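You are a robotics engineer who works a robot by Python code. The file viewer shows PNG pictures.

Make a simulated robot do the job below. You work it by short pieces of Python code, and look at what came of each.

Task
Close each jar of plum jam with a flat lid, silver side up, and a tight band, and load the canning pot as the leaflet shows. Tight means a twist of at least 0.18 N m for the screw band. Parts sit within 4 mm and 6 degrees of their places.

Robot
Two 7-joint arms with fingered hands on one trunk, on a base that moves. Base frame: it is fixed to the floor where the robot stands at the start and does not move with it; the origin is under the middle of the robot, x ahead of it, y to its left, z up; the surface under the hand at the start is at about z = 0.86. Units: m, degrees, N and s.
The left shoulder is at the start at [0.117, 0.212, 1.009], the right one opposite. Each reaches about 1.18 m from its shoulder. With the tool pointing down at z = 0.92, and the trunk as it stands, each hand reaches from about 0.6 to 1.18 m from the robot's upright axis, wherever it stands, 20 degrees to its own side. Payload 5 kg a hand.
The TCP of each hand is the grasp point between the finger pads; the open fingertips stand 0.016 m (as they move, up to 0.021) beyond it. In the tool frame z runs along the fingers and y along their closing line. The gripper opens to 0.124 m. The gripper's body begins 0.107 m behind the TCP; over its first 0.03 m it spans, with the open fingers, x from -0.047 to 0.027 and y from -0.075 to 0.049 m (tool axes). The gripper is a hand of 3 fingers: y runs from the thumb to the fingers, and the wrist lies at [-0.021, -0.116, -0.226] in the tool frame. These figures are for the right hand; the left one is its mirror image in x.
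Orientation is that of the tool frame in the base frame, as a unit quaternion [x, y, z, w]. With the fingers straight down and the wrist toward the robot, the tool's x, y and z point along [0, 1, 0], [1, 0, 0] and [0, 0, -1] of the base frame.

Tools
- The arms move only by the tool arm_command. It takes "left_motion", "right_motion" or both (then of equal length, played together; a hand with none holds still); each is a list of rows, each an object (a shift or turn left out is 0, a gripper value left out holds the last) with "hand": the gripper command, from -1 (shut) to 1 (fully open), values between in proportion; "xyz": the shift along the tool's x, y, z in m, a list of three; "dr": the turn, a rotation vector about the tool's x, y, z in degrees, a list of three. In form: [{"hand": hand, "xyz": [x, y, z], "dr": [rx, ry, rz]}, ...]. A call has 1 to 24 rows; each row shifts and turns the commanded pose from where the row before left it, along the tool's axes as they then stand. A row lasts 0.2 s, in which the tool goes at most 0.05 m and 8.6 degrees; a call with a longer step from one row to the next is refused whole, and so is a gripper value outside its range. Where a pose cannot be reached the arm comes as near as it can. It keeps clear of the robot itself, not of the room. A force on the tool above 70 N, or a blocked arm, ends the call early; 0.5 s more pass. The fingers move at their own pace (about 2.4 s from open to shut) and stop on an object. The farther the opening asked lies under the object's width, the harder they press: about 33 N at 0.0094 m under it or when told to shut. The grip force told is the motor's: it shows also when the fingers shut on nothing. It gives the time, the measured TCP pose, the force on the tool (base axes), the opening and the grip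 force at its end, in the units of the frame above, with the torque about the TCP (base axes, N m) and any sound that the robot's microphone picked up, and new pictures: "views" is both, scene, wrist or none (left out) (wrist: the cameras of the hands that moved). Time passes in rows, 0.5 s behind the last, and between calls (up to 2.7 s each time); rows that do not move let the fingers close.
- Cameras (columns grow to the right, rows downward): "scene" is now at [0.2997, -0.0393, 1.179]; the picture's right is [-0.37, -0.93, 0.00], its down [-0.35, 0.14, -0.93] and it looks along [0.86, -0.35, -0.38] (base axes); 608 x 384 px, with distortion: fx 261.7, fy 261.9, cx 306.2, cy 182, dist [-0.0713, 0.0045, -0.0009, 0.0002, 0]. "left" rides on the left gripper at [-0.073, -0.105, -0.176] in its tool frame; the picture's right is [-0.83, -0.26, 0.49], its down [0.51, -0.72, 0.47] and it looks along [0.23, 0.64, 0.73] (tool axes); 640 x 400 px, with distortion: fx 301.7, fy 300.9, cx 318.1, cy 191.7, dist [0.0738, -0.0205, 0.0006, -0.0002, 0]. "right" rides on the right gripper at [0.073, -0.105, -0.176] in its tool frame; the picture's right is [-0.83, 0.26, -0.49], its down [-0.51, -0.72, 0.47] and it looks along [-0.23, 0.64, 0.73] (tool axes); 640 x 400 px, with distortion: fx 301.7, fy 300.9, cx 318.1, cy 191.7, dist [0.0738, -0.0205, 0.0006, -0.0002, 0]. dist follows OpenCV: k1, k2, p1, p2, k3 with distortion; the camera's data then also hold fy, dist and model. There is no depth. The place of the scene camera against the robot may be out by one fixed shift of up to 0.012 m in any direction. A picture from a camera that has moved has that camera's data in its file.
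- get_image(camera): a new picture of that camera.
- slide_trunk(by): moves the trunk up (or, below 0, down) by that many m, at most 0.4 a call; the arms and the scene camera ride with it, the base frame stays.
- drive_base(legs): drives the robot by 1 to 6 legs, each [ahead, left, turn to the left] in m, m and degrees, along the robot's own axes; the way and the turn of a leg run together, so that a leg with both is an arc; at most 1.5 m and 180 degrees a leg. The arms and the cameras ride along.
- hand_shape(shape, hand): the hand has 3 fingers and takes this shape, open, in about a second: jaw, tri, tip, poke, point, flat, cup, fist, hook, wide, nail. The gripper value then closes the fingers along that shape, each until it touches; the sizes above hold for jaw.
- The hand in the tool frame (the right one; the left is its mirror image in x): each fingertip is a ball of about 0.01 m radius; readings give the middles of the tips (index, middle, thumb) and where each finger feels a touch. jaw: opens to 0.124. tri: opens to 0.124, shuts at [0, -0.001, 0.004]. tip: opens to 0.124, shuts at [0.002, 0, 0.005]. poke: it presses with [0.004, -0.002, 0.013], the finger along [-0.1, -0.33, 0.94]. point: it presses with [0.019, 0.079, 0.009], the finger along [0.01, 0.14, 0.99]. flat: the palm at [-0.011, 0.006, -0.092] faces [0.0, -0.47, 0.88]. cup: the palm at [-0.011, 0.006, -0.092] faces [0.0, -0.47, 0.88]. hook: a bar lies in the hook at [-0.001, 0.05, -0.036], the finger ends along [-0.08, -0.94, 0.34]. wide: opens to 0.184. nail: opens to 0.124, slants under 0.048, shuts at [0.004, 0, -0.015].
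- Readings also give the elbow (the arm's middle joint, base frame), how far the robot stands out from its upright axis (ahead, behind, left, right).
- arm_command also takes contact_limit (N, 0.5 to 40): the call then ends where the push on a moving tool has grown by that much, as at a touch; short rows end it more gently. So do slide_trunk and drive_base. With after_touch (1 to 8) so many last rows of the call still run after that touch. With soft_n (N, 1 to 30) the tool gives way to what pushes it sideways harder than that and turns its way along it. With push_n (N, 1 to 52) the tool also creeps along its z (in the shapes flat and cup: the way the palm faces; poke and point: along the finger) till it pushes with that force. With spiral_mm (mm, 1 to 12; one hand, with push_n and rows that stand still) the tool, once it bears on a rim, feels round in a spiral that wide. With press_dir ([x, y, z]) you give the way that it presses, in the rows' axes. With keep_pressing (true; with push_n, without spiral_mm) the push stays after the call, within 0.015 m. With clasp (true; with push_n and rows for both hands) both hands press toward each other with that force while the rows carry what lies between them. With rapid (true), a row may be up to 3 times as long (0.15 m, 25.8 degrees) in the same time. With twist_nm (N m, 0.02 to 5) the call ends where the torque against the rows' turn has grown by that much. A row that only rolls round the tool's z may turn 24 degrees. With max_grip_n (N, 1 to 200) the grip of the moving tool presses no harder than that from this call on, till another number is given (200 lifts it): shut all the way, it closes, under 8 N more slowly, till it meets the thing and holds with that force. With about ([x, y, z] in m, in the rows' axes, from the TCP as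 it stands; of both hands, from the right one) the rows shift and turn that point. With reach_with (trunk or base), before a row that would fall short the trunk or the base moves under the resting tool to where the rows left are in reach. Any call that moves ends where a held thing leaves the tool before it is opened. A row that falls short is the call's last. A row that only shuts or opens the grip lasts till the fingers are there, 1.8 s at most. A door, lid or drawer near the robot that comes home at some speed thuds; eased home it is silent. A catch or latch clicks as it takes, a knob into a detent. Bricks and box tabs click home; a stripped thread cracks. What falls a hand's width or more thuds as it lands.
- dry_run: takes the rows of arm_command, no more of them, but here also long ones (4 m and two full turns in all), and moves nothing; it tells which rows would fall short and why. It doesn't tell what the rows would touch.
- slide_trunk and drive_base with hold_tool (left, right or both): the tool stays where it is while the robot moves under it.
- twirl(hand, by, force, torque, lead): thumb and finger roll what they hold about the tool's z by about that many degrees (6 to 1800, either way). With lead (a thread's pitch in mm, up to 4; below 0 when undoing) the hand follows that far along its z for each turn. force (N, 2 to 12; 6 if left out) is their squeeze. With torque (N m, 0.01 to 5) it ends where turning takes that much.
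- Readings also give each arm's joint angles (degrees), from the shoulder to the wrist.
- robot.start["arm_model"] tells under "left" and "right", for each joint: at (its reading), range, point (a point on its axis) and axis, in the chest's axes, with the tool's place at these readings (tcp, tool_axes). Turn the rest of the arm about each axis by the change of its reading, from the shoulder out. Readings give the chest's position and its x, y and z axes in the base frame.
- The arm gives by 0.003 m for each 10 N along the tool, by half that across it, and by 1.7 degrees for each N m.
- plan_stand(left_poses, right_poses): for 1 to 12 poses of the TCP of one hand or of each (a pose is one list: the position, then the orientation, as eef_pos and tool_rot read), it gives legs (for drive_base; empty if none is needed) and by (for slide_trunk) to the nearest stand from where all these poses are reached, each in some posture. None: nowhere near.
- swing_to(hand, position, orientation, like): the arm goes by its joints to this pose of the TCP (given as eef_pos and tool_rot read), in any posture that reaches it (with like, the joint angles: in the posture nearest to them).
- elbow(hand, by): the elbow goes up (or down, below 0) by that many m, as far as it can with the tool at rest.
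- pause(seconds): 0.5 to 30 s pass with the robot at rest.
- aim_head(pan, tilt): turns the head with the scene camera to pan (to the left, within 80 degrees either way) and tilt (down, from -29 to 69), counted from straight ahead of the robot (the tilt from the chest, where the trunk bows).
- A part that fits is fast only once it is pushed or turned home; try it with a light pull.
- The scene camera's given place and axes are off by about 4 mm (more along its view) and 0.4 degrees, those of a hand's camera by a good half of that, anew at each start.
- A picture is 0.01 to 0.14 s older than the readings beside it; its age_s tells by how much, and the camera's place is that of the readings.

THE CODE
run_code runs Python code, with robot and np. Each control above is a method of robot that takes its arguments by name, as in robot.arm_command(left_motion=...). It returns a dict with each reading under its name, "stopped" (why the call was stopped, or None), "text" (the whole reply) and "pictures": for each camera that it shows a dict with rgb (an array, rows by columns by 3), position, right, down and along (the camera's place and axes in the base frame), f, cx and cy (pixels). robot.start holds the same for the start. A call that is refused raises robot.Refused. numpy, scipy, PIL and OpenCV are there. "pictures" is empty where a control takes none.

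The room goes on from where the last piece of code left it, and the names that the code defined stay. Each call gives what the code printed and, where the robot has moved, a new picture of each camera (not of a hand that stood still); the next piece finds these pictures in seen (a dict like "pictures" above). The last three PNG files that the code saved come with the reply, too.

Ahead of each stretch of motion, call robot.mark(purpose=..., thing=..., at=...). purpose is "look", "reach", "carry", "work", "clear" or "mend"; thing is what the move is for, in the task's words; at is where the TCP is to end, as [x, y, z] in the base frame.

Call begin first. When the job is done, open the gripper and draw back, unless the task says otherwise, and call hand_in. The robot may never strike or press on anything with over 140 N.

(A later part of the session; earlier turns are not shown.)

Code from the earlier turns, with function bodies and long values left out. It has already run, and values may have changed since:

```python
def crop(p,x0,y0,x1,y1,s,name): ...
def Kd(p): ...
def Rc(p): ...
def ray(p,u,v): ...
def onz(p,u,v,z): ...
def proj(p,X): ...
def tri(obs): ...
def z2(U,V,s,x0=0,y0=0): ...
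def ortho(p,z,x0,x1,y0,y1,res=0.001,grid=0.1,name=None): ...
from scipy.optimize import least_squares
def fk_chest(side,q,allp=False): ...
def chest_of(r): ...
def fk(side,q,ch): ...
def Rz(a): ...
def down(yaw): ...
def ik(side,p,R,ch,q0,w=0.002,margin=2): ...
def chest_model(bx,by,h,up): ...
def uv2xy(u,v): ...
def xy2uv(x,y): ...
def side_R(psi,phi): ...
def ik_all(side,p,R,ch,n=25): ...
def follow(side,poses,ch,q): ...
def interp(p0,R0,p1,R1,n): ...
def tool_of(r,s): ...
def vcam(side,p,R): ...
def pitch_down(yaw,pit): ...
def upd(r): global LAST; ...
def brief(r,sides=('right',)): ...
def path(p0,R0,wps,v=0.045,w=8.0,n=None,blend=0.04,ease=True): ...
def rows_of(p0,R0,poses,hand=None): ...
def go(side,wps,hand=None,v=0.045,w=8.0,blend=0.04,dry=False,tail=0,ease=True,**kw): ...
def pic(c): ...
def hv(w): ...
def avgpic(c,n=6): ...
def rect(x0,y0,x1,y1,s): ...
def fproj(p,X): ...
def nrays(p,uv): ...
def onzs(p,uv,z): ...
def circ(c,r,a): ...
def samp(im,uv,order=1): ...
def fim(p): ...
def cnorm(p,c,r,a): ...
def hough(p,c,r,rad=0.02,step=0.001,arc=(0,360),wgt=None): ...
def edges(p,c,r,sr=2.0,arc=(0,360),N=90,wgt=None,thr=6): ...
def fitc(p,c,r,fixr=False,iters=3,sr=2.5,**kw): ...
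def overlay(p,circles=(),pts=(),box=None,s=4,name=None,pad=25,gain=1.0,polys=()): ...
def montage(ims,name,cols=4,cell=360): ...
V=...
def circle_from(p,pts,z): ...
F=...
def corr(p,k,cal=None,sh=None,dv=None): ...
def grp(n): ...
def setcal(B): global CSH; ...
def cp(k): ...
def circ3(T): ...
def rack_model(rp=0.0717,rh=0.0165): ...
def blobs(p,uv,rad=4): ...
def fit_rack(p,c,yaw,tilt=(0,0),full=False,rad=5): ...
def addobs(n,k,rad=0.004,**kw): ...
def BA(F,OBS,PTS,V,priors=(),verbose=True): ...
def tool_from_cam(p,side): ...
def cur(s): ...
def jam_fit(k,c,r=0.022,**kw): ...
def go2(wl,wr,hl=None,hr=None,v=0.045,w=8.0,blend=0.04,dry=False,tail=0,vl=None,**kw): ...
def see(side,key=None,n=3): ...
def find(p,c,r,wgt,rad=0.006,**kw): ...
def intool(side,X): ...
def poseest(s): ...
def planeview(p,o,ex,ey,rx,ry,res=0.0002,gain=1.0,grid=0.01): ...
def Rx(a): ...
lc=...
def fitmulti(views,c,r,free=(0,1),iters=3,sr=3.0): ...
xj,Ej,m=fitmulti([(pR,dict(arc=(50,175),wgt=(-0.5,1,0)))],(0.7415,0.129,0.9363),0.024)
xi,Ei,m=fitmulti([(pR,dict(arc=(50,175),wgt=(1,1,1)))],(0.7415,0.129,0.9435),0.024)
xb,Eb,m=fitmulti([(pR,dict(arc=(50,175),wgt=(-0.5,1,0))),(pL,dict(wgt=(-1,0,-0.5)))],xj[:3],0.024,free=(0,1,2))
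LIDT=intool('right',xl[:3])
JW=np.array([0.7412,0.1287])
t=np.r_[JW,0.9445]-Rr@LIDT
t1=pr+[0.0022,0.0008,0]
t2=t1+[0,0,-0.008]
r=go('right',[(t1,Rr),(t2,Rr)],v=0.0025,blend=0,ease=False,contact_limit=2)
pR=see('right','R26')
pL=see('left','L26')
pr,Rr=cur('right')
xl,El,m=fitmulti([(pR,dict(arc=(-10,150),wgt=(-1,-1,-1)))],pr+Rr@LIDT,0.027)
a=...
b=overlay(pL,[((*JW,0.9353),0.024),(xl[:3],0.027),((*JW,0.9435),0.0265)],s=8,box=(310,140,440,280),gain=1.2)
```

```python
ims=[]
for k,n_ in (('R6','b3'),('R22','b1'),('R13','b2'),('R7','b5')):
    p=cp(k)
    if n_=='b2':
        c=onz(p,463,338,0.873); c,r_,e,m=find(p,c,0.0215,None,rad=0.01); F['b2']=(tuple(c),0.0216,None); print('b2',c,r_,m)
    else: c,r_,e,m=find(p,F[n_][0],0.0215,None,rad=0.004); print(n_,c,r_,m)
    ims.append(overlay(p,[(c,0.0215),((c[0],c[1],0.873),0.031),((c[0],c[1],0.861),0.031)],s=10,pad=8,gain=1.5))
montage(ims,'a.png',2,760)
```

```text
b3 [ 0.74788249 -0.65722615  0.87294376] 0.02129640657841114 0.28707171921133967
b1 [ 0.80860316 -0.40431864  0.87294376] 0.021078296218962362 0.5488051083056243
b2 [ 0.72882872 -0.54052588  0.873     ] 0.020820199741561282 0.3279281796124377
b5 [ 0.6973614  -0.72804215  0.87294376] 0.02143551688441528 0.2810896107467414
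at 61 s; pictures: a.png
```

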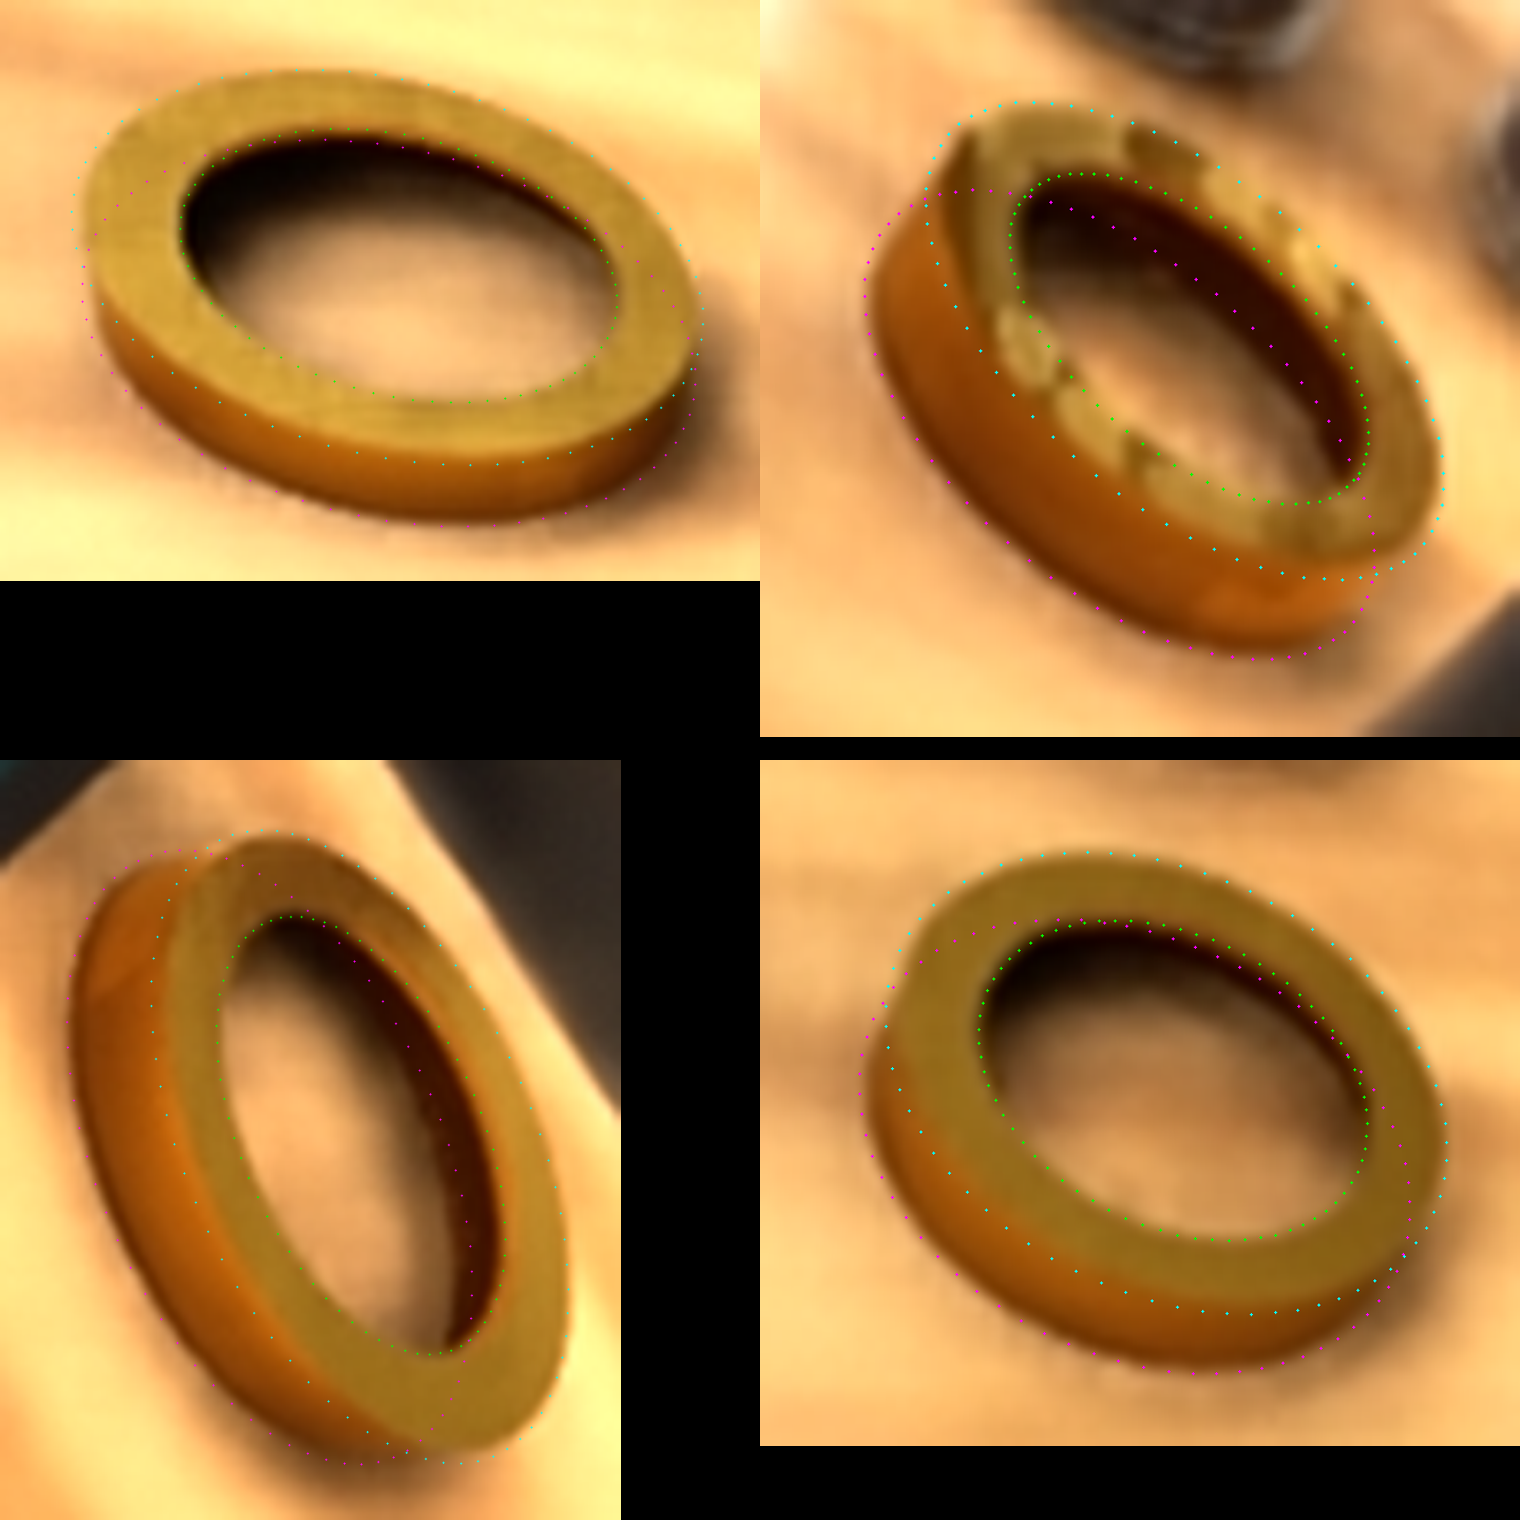

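```python
TZ=0.8612
robot.mark(purpose="clear", thing="flat lid", at=cur('right')[0].tolist())
r=upd(robot.arm_command(right_motion=[{'hand':hv(0.069)}]))
pr,Rr=cur('right'); Rb=down(-30)@Rx(-0.4); b2=np.array(F['b2'][0]); hov=np.r_[b2[:2],0.915]-Rb@[-0.003,0.001,0]
robot.mark(purpose="reach", thing="band", at=hov.tolist())
r=go('right',[(pr+[0,0,0.11],Rr),(np.array([0.72,-0.33,1.06]),down(-20)),(hov+[0,0.01,0.07],Rb),(hov,Rb)],v=0.048,blend=0.04); brief(r); print(hov,cur('right')[0])
pR=see('right','R27'); pL=see('left','L27')
xb,E,m=fitmulti([(pR,dict(arc=(-60,130)))],b2,0.0214); print(xb,m)
a=overlay(pR,[(xb[:3],0.0214),((*xb[:2],0.8735),0.0305)],E[0],s=7,pad=25,gain=1.3)
b=overlay(pL,[((*JW,0.9353),0.024),((*JW,0.9455),0.027)],s=8,box=(310,160,430,280),gain=1.2); montage([a,b],'a.png',2,780)
```

```text
t 67.0 stopped: None
  right [ 0.7285 -0.5381  0.9152] yaw -30.0 tilt 0.2 F [-0.7, 1.2, 0.2] T [-0.01, -0.02, 0.01] w 0.0681 gf 0.0
     tips [[0.0087, 0.0442, 0.0045], [-0.0165, 0.044, 0.0039], [0.0001, -0.0449, 0.0036]] q [103.6, 78.7, -70.8, 107.5, -125.8, 72.8, -117.2] elb [0.2111, -0.6756, 1.1309]
  | left_touch: [[-0.0079, 0.0273, 0.0029], [0.0158, 0.0289, 0.0051], [0.0002, -0.03, 0.0022]]
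  | right joints allow a turn about the tool's z of: [300.0, -40.0]
[ 0.72946271 -0.53742781  0.91499302] [ 0.72905996 -0.53597291  0.91421284]
[ 0.73015747 -0.53828767  0.873       0.0214    ] 0.23986787222512185
at 67 s; pictures: scene, right, a.png
```

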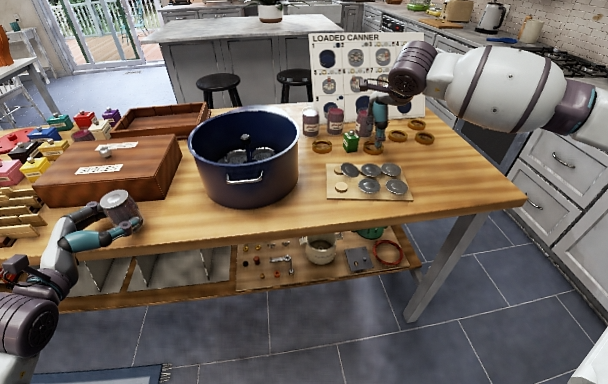

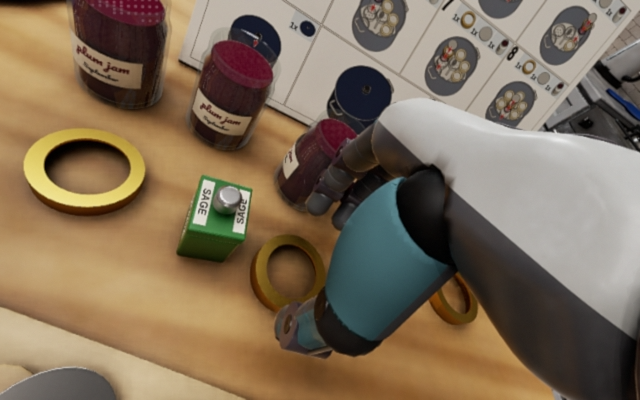

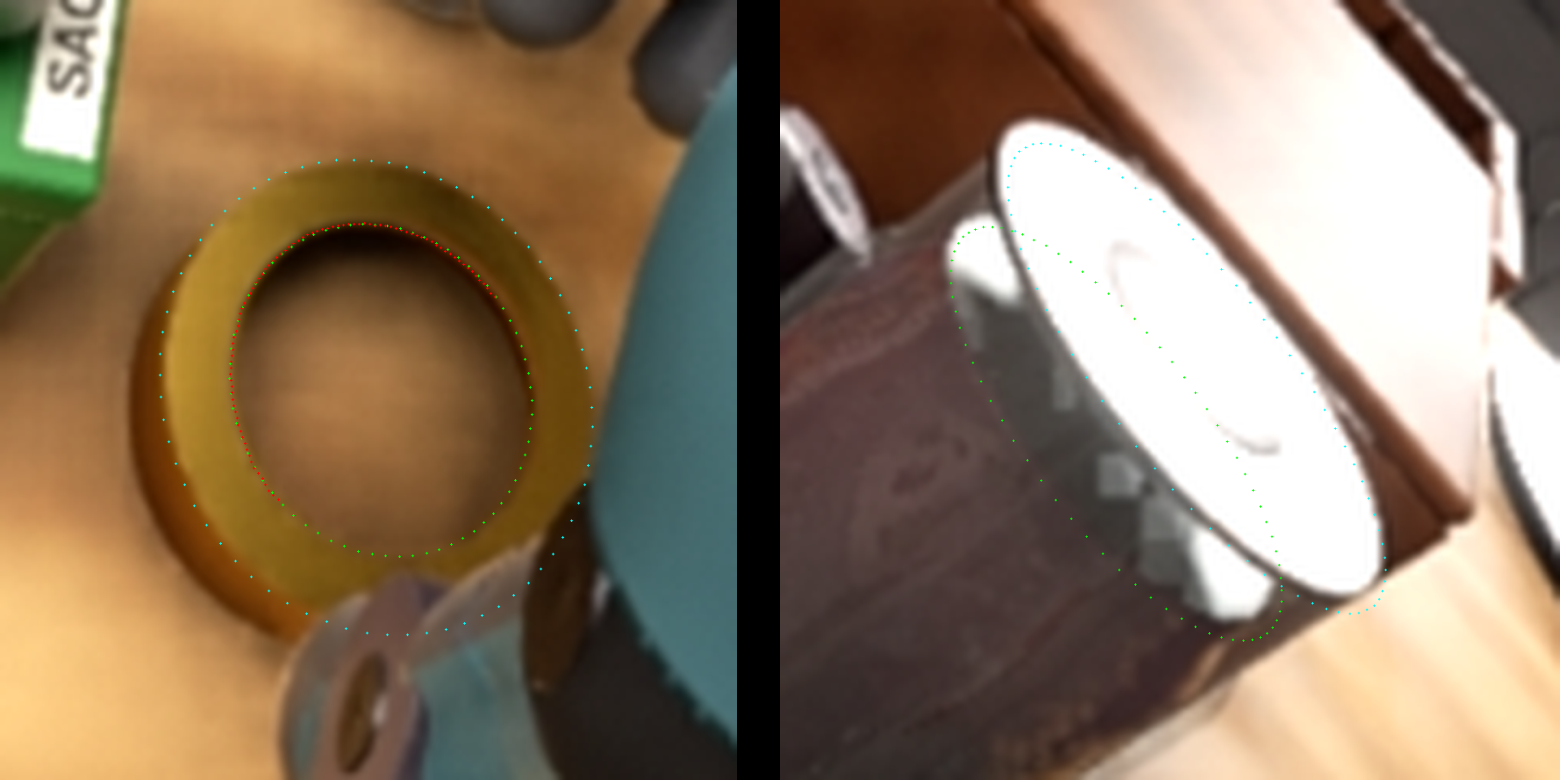

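```python
JR={}
for nm,obs in dict(R1=[('R2',(267,238)),('R4',None),('R20',(313,31))],R2=[('R2',(288,260)),('R27',(242,60)),('R20',(364,69))],R3=[('R2',(304,291)),('R4',(103,259))]).items():
    out=[]
    for k,uv in obs:
        if uv is None: continue
        p=cp(k); c=onz(p,*uv,0.9355); out.append(c); print(nm,k,c.round(4))
    JR[nm]=np.mean(out,0)
c,r_,e,m=find(cp('R4'),JR['R3'],0.024,None); print(c,r_,m)
montage([ortho(cp(k),0.9355,0.68,0.98,-0.66,-0.34,0.0005,0.05) for k in ('R2','R4','R27','R20')],'a.png',2,640)
```

```text
R1 R2 [ 0.9025 -0.4152  0.9355]
R1 R20 [ 0.9023 -0.4124  0.9355]
R2 R2 [ 0.8741 -0.493   0.9355]
R2 R27 [ 0.8796 -0.4917  0.9355]
R2 R20 [ 0.865  -0.48    0.9355]
R3 R2 [ 0.8174 -0.5644  0.9355]
R3 R4 [ 0.817  -0.5696  0.9355]
[ 0.81535632 -0.56941739  0.9355    ] 0.02390515564122993 0.15507696949740474
at 67 s; pictures: a.png
```

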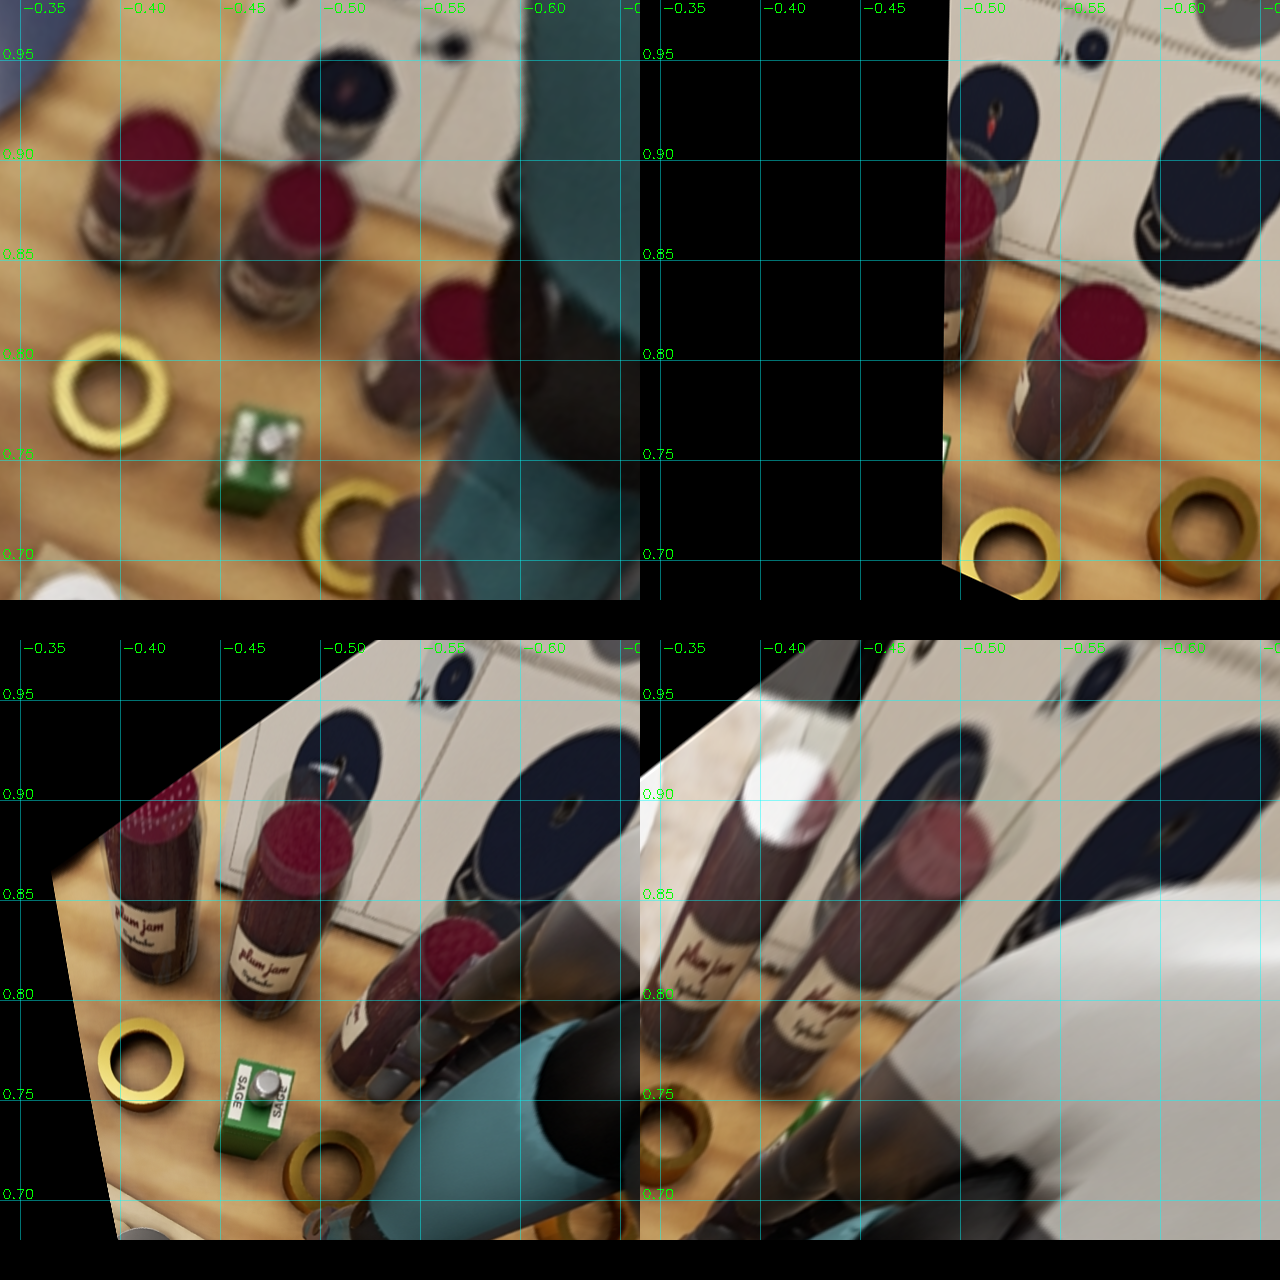

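```python
def bandgrasp(xy,yaw,rot_h=0.028):
    Rb=down(yaw)@Rx(-0.4); g=np.r_[xy[:2],TZ+0.016]-Rb@[-0.003,0.001,0]
    robot.mark(purpose="reach", thing="band", at=g.tolist())
    r=go('right',[(g+[0,0,rot_h],Rb),(g+[0,0,0.008],Rb)],v=0.02,blend=0.006)
    p=see('right'); xb,E,m=fitmulti([(p,dict(arc=(yaw-30,yaw+160)))],(xy[0],xy[1],0.873),0.0214); bt=intool('right',xb[:3]); print('band in tool',bt.round(4),round(m,2),len(E[0]))
    overlay(p,[(xb[:3],0.0214),((*xb[:2],0.8735),0.0305)],E[0],s=6,pad=25,gain=1.3,name='a.png')
    return r,bt
r,bt=bandgrasp(xb[:2],-72); brief(r)
```

```text
band in tool [-0.0024 -0.0003  0.0116] 0.23 74
t 69.1 stopped: None
  right [ 0.7316 -0.5371  0.8841] yaw -72.2 tilt 0.6 F [-0.2, 0.6, -0.5] T [-0.01, 0.05, -0.02] w 0.0681 gf 0.0
     tips [[0.0087, 0.0442, 0.0045], [-0.0165, 0.044, 0.0039], [0.0001, -0.0449, 0.0036]] q [103.6, 68.4, -72.6, 102.8, -133.4, 100.4, -78.5] elb [0.2858, -0.6433, 1.1028]
  | left_touch: [[-0.008, 0.027, 0.0032], [0.0158, 0.0287, 0.0054], [0.0002, -0.0295, 0.0036]]
  | right joints allow a turn about the tool's z of: [260.0, -80.0]
at 69 s; pictures: scene, right, a.png
```

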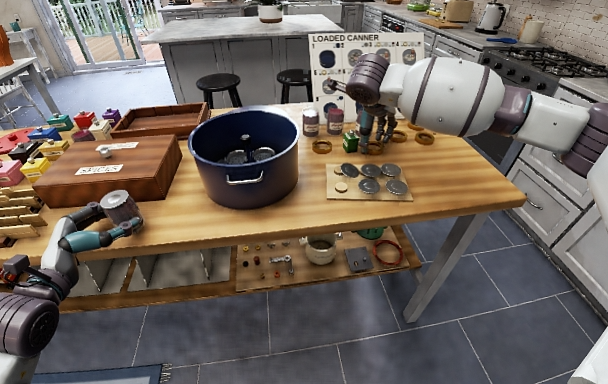

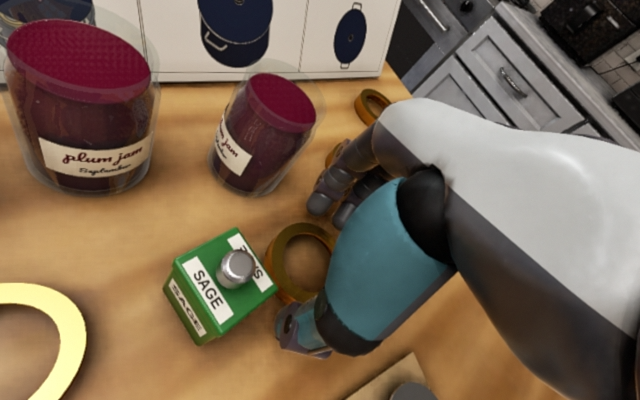

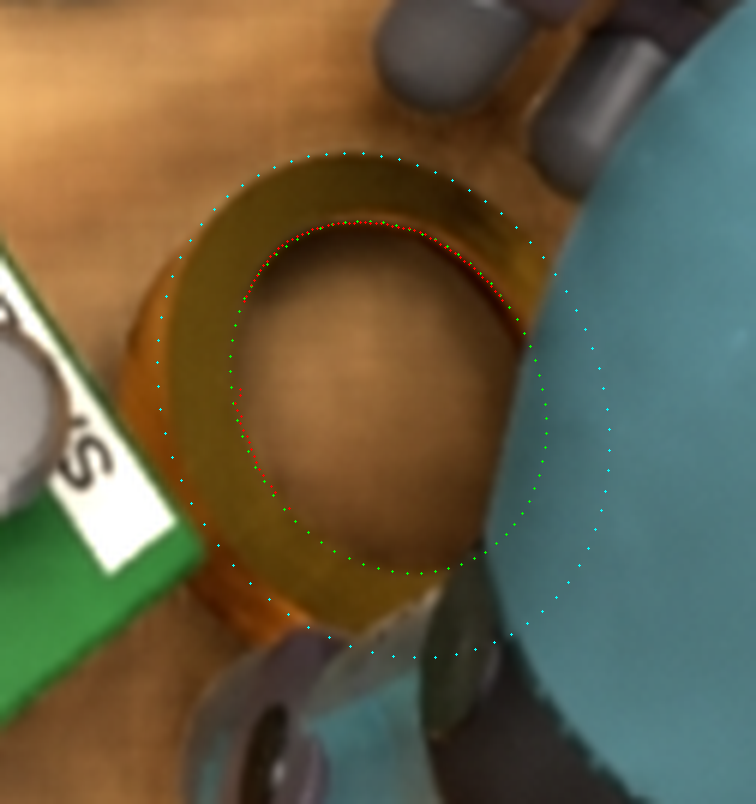

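```python
def touchdown(dxy_tool,depth,lim=2,v=0.004):
    pr,Rr=cur('right'); t=pr+Rr@np.r_[dxy_tool,0]; t[2]=pr[2]
    return go('right',[(t+[0,0,-0.002],Rr),(t+[0,0,-depth],Rr)],v=v,blend=0,ease=False,contact_limit=lim)
def vlift(ds,**kw):
    pr,Rr=cur('right'); up_=Rr.T@[0,0,1]
    return upd(robot.arm_command(right_motion=[{'xyz':(up_*d_).tolist()} for d_ in ds],**kw))
r=touchdown(bt[:2]-[-0.003,0.001],0.013); brief(r); print(cur('right')[0])
r=upd(robot.arm_command(right_motion=[{'hand':hv(0.048)},{},{}],max_grip_n=3)); brief(r)
crop(see('right','R28'),240,190,370,330,6,'a.png');
```

```text
STOPPED stopped in row 4 (right hand): the force on the tool changed by as much as was asked; the commanded pose now lies on the row's line, as far along as the tool got
t 70.6 stopped: stopped in row 4 (right hand): the force on the tool changed by as much as was asked; the commanded pose now lies on the row's line, as far along as the tool got
  right [ 0.7311 -0.5369  0.8761] yaw -72.2 tilt 0.6 F [-0.1, 0.1, 0.0] T [-0.02, 0.01, 0.0] w 0.0682 gf 0.0
     tips [[0.0087, 0.0442, 0.0045], [-0.0165, 0.044, 0.0039], [0.0002, -0.0447, 0.0026]] q [102.9, 68.3, -72.7, 102.7, -133.8, 99.8, -78.0] elb [0.2843, -0.6444, 1.0982]
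  | left_touch: [[-0.0074, 0.0276, 0.0027], [0.0162, 0.028, 0.0051], [-0.0002, -0.0298, 0.0034]]
  | right joints allow a turn about the tool's z of: [260.0, -80.0]
  | stopped in row 4 (right hand): the force on the tool changed by as much as was asked; the commanded pose now lies on the row's line, as far along as the tool got
[ 0.73174633 -0.53628547  0.87641705]
t 71.7 stopped: None
  right [ 0.7311 -0.5367  0.8764] yaw -72.2 tilt 0.6 F [-0.3, 0.9, 1.0] T [0.06, 0.02, 0.01] w 0.0552 gf 3.2
     tips [[0.0074, 0.0355, 0.006], [-0.0159, 0.0368, 0.0044], [0.0001, -0.0392, 0.0048]] q [102.9, 68.3, -72.7, 102.7, -133.7, 99.9, -78.0] elb [0.2843, -0.6444, 1.0982]
  | left_mean force: [0.23, -0.66, 1.42]
  | left_touch: [[-0.0081, 0.0273, 0.0028], [0.0157, 0.028, 0.0056], [0.0002, -0.0307, 0.0033]]
  | right_mean force: [0.0, -0.05, 0.36]
  | right_touch: [[0.0061, 0.028, 0.0054], [-0.0146, 0.0282, 0.0051], [0.0002, -0.0352, 0.0083]]
  | right joints allow a turn about the tool's z of: [260.0, -80.0]
at 72 s; pictures: scene, right, a.png
```

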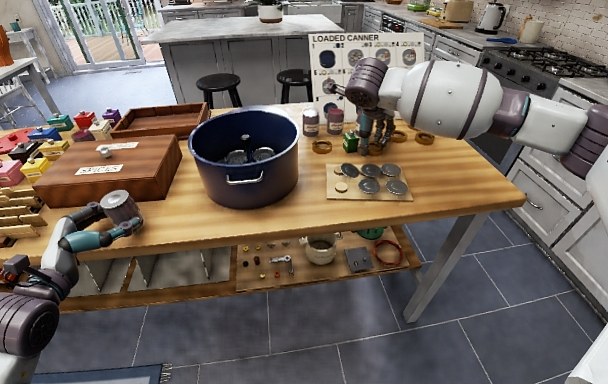

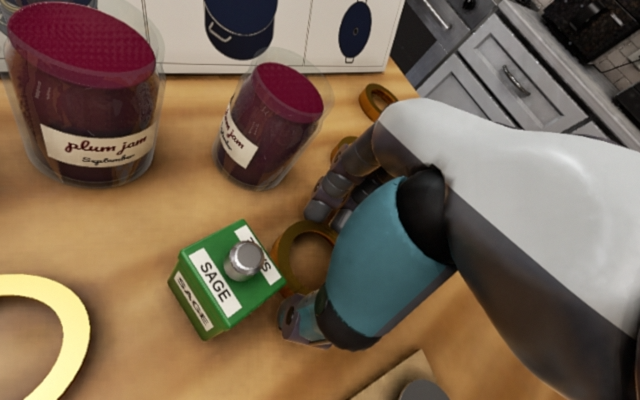

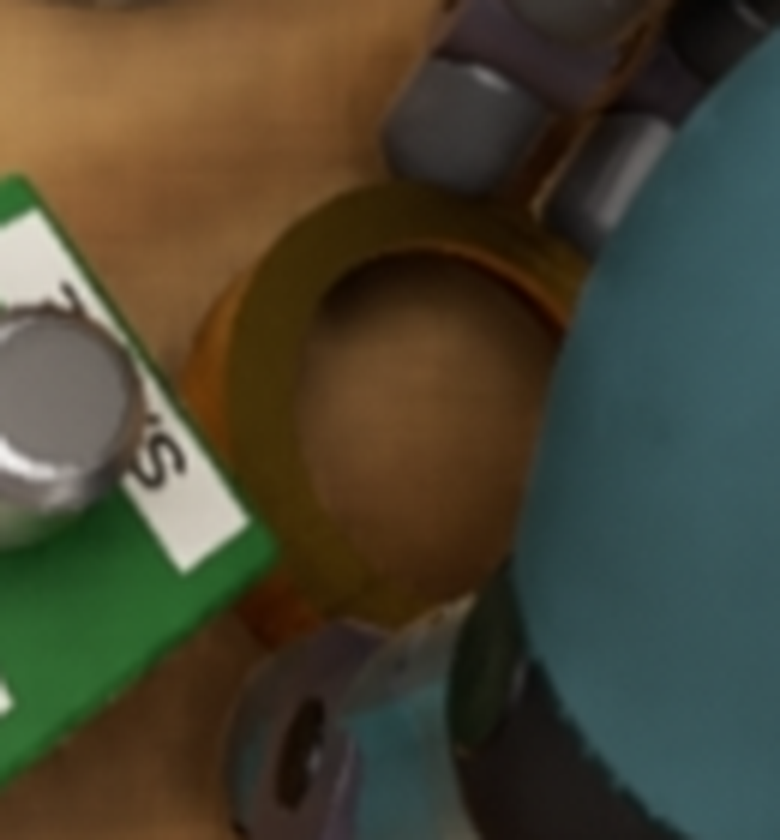

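```python
TZ=0.860
robot.mark(purpose="carry", thing="band", at=[JW[0],JW[1],0.945])
r=vlift((0.003,0.006,0.008)); brief(r)
pR=see('right','R29'); a=np.array(crop(V['R28'],240,190,370,330,6,'a.png')); b=np.array(crop(V['R29'],240,190,370,330,6,'a.png')); montage([a,b],'a.png',2,700)
```

```text
t 72.8 stopped: None
  right [ 0.7319 -0.5366  0.8925] yaw -72.2 tilt 0.6 F [-0.1, 1.1, -0.4] T [0.0, -0.01, 0.0] w 0.0537 gf 2.8
     tips [[0.0085, 0.0348, 0.0051], [-0.0158, 0.0357, 0.0042], [0.0001, -0.0393, 0.0037]] q [103.9, 68.3, -72.0, 103.0, -133.3, 101.2, -78.7] elb [0.285, -0.6447, 1.105]
  | left_touch: [[-0.008, 0.0269, 0.0025], [0.0155, 0.0287, 0.0048], [-0.0003, -0.0299, 0.0029]]
  | right_touch: [[0.0068, 0.0279, 0.005], [-0.014, 0.0278, 0.0041], [-0.0004, -0.0296, 0.0044]]
  | right joints allow a turn about the tool's z of: [260.0, -80.0]
at 73 s; pictures: scene, right, a.png
```

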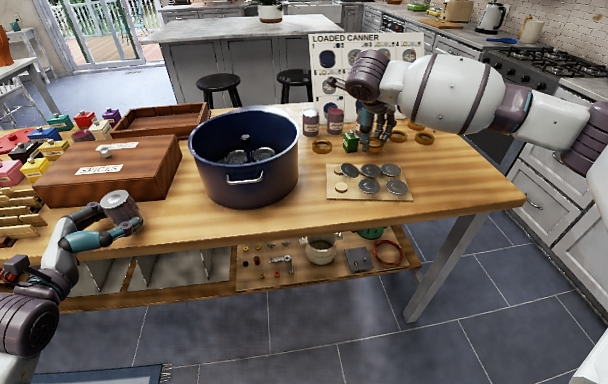

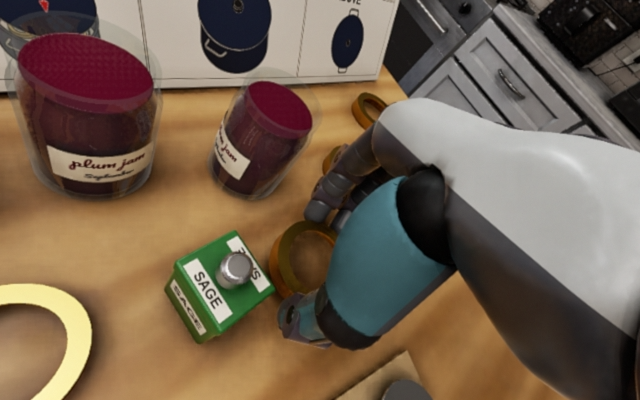

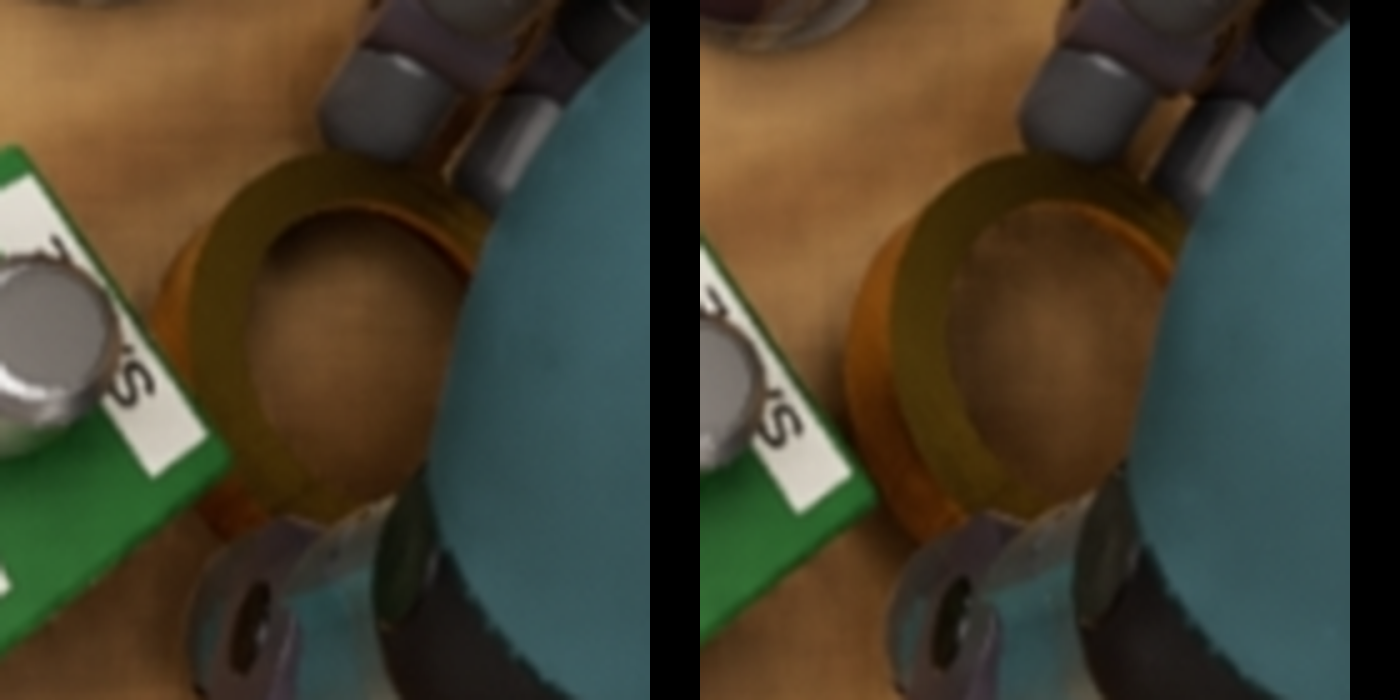

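```python
BT=np.array([-0.003,0.0,0.0033])
pr,Rr=cur('right'); Rw=Rz(117)@Rr; hov=np.r_[JW+[0.0,0.001],0.977]-Rw@BT
r=go('right',[(pr+[-0.01,0,0.09],Rr),(np.array([0.71,-0.36,1.06]),Rz(30)@Rr),(hov+[-0.005,-0.07,0.075],Rz(105)@Rr),(hov,Rw)],v=0.045,blend=0.04); brief(r); print(hov,cur('right')[0])
pR=see('right','R30'); pL=see('left','L30'); pr,Rr=cur('right'); bc=pr+Rr@BT
a=overlay(pR,[(bc,0.0214),(bc,0.030),((*JW,0.9455),0.027)],s=8,pad=15,gain=1.3)
b=overlay(pL,[(bc,0.030),(bc-[0,0,0.0128],0.030),((*JW,0.9455),0.027)],s=6,pad=20,gain=1.2); montage([a,b],'a.png',2,780)
```

```text
t 77.1 stopped: None
  right [0.7358 0.13   0.9817] yaw 44.8 tilt 0.9 F [0.3, -0.6, 0.4] T [-0.01, -0.01, -0.01] w 0.0536 gf 2.4
     tips [[0.0085, 0.0348, 0.0051], [-0.0158, 0.0357, 0.0042], [0.0001, -0.0393, 0.0037]] q [111.6, 23.9, -71.4, 102.8, -116.3, 73.4, -148.3] elb [0.5315, -0.3742, 1.0886]
  | left_touch: [[-0.0078, 0.0282, 0.003], [0.0153, 0.0275, 0.0052], [0.0, -0.0304, 0.0033]]
  | right_touch: [[0.0067, 0.0283, 0.0055], [-0.0136, 0.0286, 0.005], [-0.001, -0.0303, 0.0042]]
  | right joints allow a turn about the tool's z of: [350.0, -20.0]
[0.73905963 0.13180003 0.98030132] [0.73535764 0.12952646 0.9820834 ]
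at 77 s; pictures: scene, right, a.png
```

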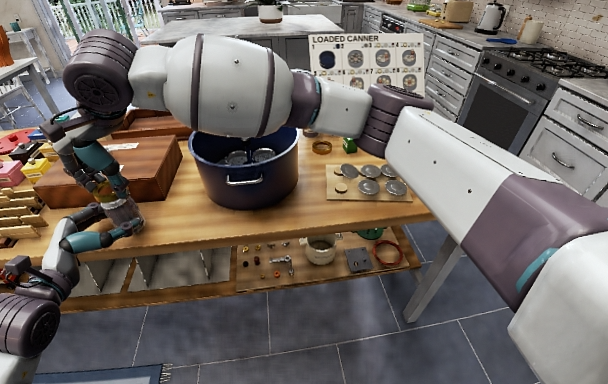

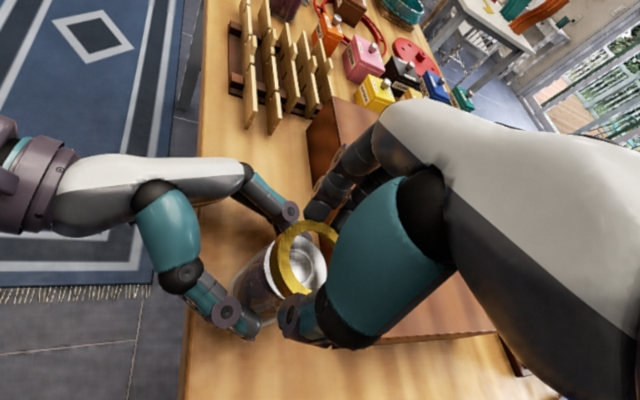

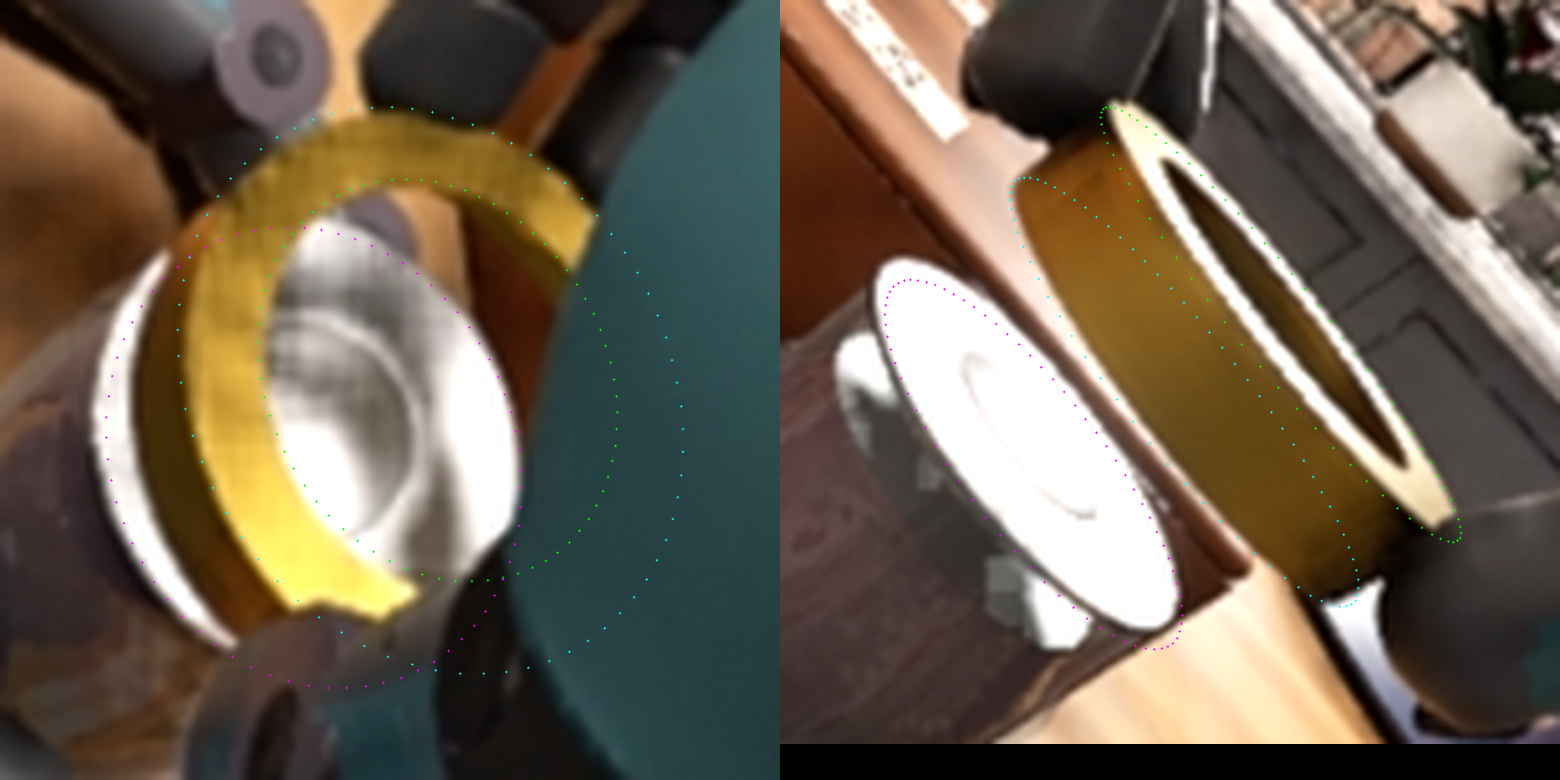

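```python
def band_vs_lid(pR,pL,lidc,bc,yaw,show=True):
    l1_,E1,m1=fitmulti([(pR,dict(arc=(yaw+65,yaw+150),wgt=(0,0,-1),N=50)),(pR,dict(arc=(yaw-95,yaw-15),wgt=(0,0,-1),N=50))],lidc,0.027)
    b1_,E2,m2=fitmulti([(pR,dict(arc=(yaw-10,yaw+150),wgt=(0.5,0.5,-1.2)))],bc,0.0214)
    l2_,E3,m3=fitmulti([(pL,dict(wgt=(-1,-1,-1)))],lidc,0.027,sr=4)
    l3_,E4,m4=fitmulti([(pL,dict(wgt=(-1,-1,-1)))],l2_[:3],0.027,free=(0,1,2))
    print('R lid',l1_.round(4),round(m1,2),'band',b1_.round(4),round(m2,2),' band-lid',(b1_-l1_)[:2].round(4)); print('L lid',l2_.round(4),round(m3,2),l3_.round(4),round(m4,2))
    if show:
        a=overlay(pR,[(b1_[:3],0.0214),(b1_[:3],0.030),(l1_[:3],0.027)],np.r_[E1[0],E1[1],E2[0]],s=8,pad=15,gain=1.0)
        dL=l2_[:3]-l1_[:3]
        b=overlay(pL,[(b1_[:3]+dL,0.030),(b1_[:3]+dL-[0,0,0.0128],0.030),(l2_[:3],0.027)],s=6,pad=20,gain=1.2); montage([a,b],'a.png',2,780)
    return l1_[:3],b1_[:3]
lc,bc2=band_vs_lid(pR,pL,np.r_[JW+[0,0.001],0.9455],bc,45)
print(intool('right',bc2))
```

```text
R lid [0.7408 0.1309 0.9455 0.027 ] 0.37 band [0.7374 0.1262 0.9788 0.0214] 0.24  band-lid [-0.0034 -0.0047]
L lid [0.7443 0.1302 0.9455 0.027 ] 0.5 [0.741  0.1317 0.947  0.027 ] 0.12
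[-0.0038093  -0.00093589  0.00329042]
at 77 s; pictures: a.png
```

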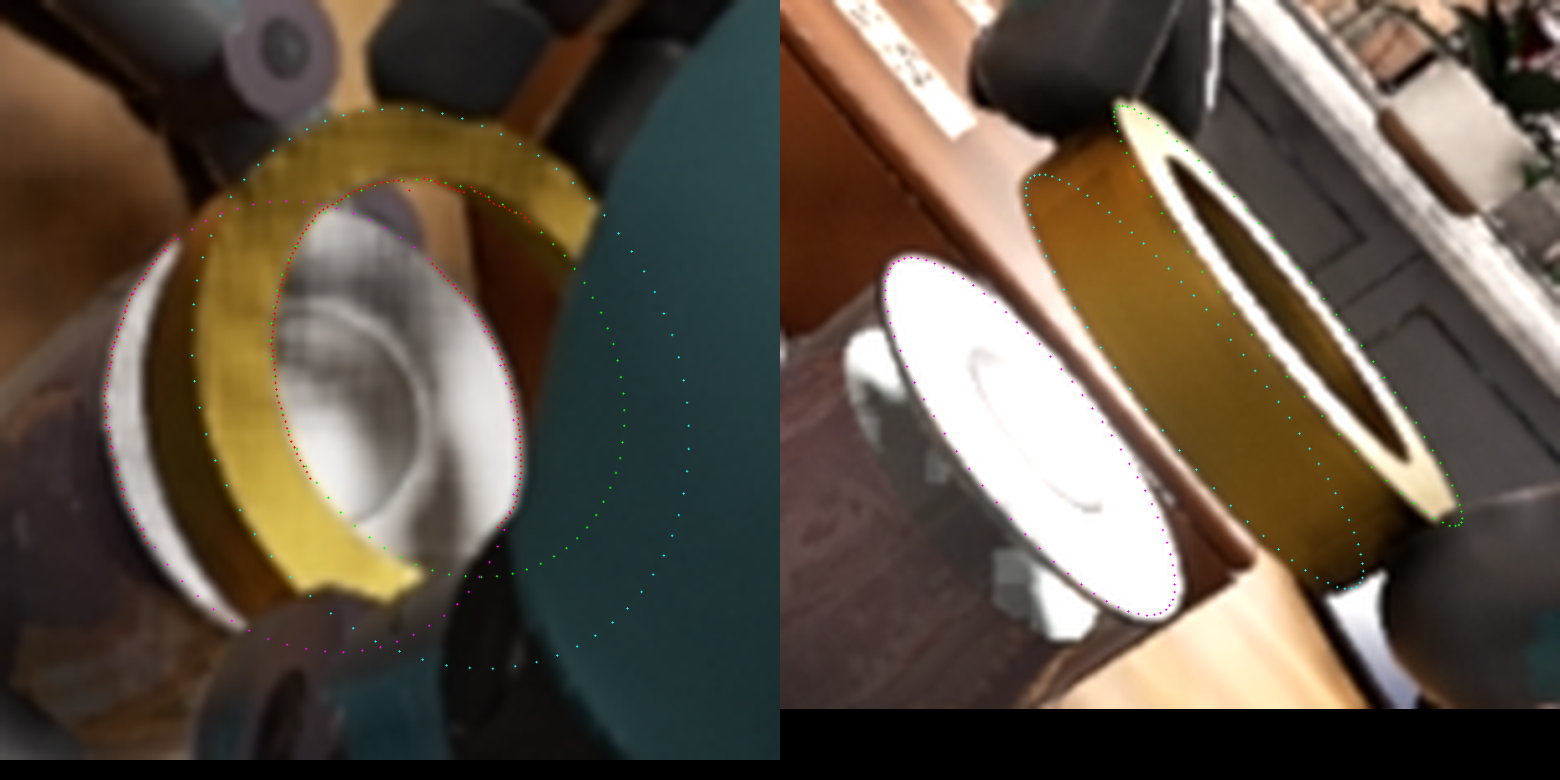

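```python
BT=intool('right',bc2); pr,Rr=cur('right'); Rw=down(45)@Rx(-0.5)
t=np.r_[lc[:2],0.9615]-Rw@BT
robot.mark(purpose="carry", thing="band", at=(t-[0,0,0.01]).tolist())
r=go('right',[(t+[0,0,0.006],Rw),(t,Rw)],v=0.008,blend=0.003); brief(r); print(t,cur('right')[0])
pR=see('right','R31'); pL=see('left','L31'); pr,Rr=cur('right'); bc=pr+Rr@BT; print('band',bc)
l2_=np.array([0.7443,0.1302,0.9455])
a=overlay(pR,[(bc,0.0214),(bc,0.030),(lc,0.027),(lc+[0,0,0.0003],0.0125)],s=8,pad=15,gain=1.0)
dL=l2_-lc
b=overlay(pL,[(bc+dL,0.030),(bc+dL-[0,0,0.0128],0.030),(l2_,0.027)],s=6,pad=20,gain=1.2); montage([a,b],'a.png',2,780)
```

```text
t 78.1 stopped: None
  right [0.7409 0.1376 0.9637] yaw 44.8 tilt 1.0 F [0.3, 0.2, -0.2] T [-0.01, 0.01, -0.02] w 0.0536 gf 2.8
     tips [[0.0085, 0.0348, 0.0051], [-0.0158, 0.0357, 0.0042], [0.0001, -0.0393, 0.0037]] q [110.5, 23.1, -72.2, 101.5, -117.6, 72.1, -148.5] elb [0.5337, -0.3684, 1.0822]
  | left_touch: [[-0.0087, 0.0281, 0.0032], [0.015, 0.0282, 0.0045], [-0.0016, -0.0294, 0.0027]]
  | right_touch: [[0.0078, 0.0278, 0.0053], [-0.0147, 0.0275, 0.0047], [-0.0019, -0.0296, 0.0041]]
  | right joints allow a turn about the tool's z of: [350.0, -20.0]
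[0.73875338 0.13424241 0.96479846] [0.74149891 0.1381748  0.9655149 ]
band [0.7435541  0.13485025 0.96220777]
at 78 s; pictures: scene, right, a.png
```

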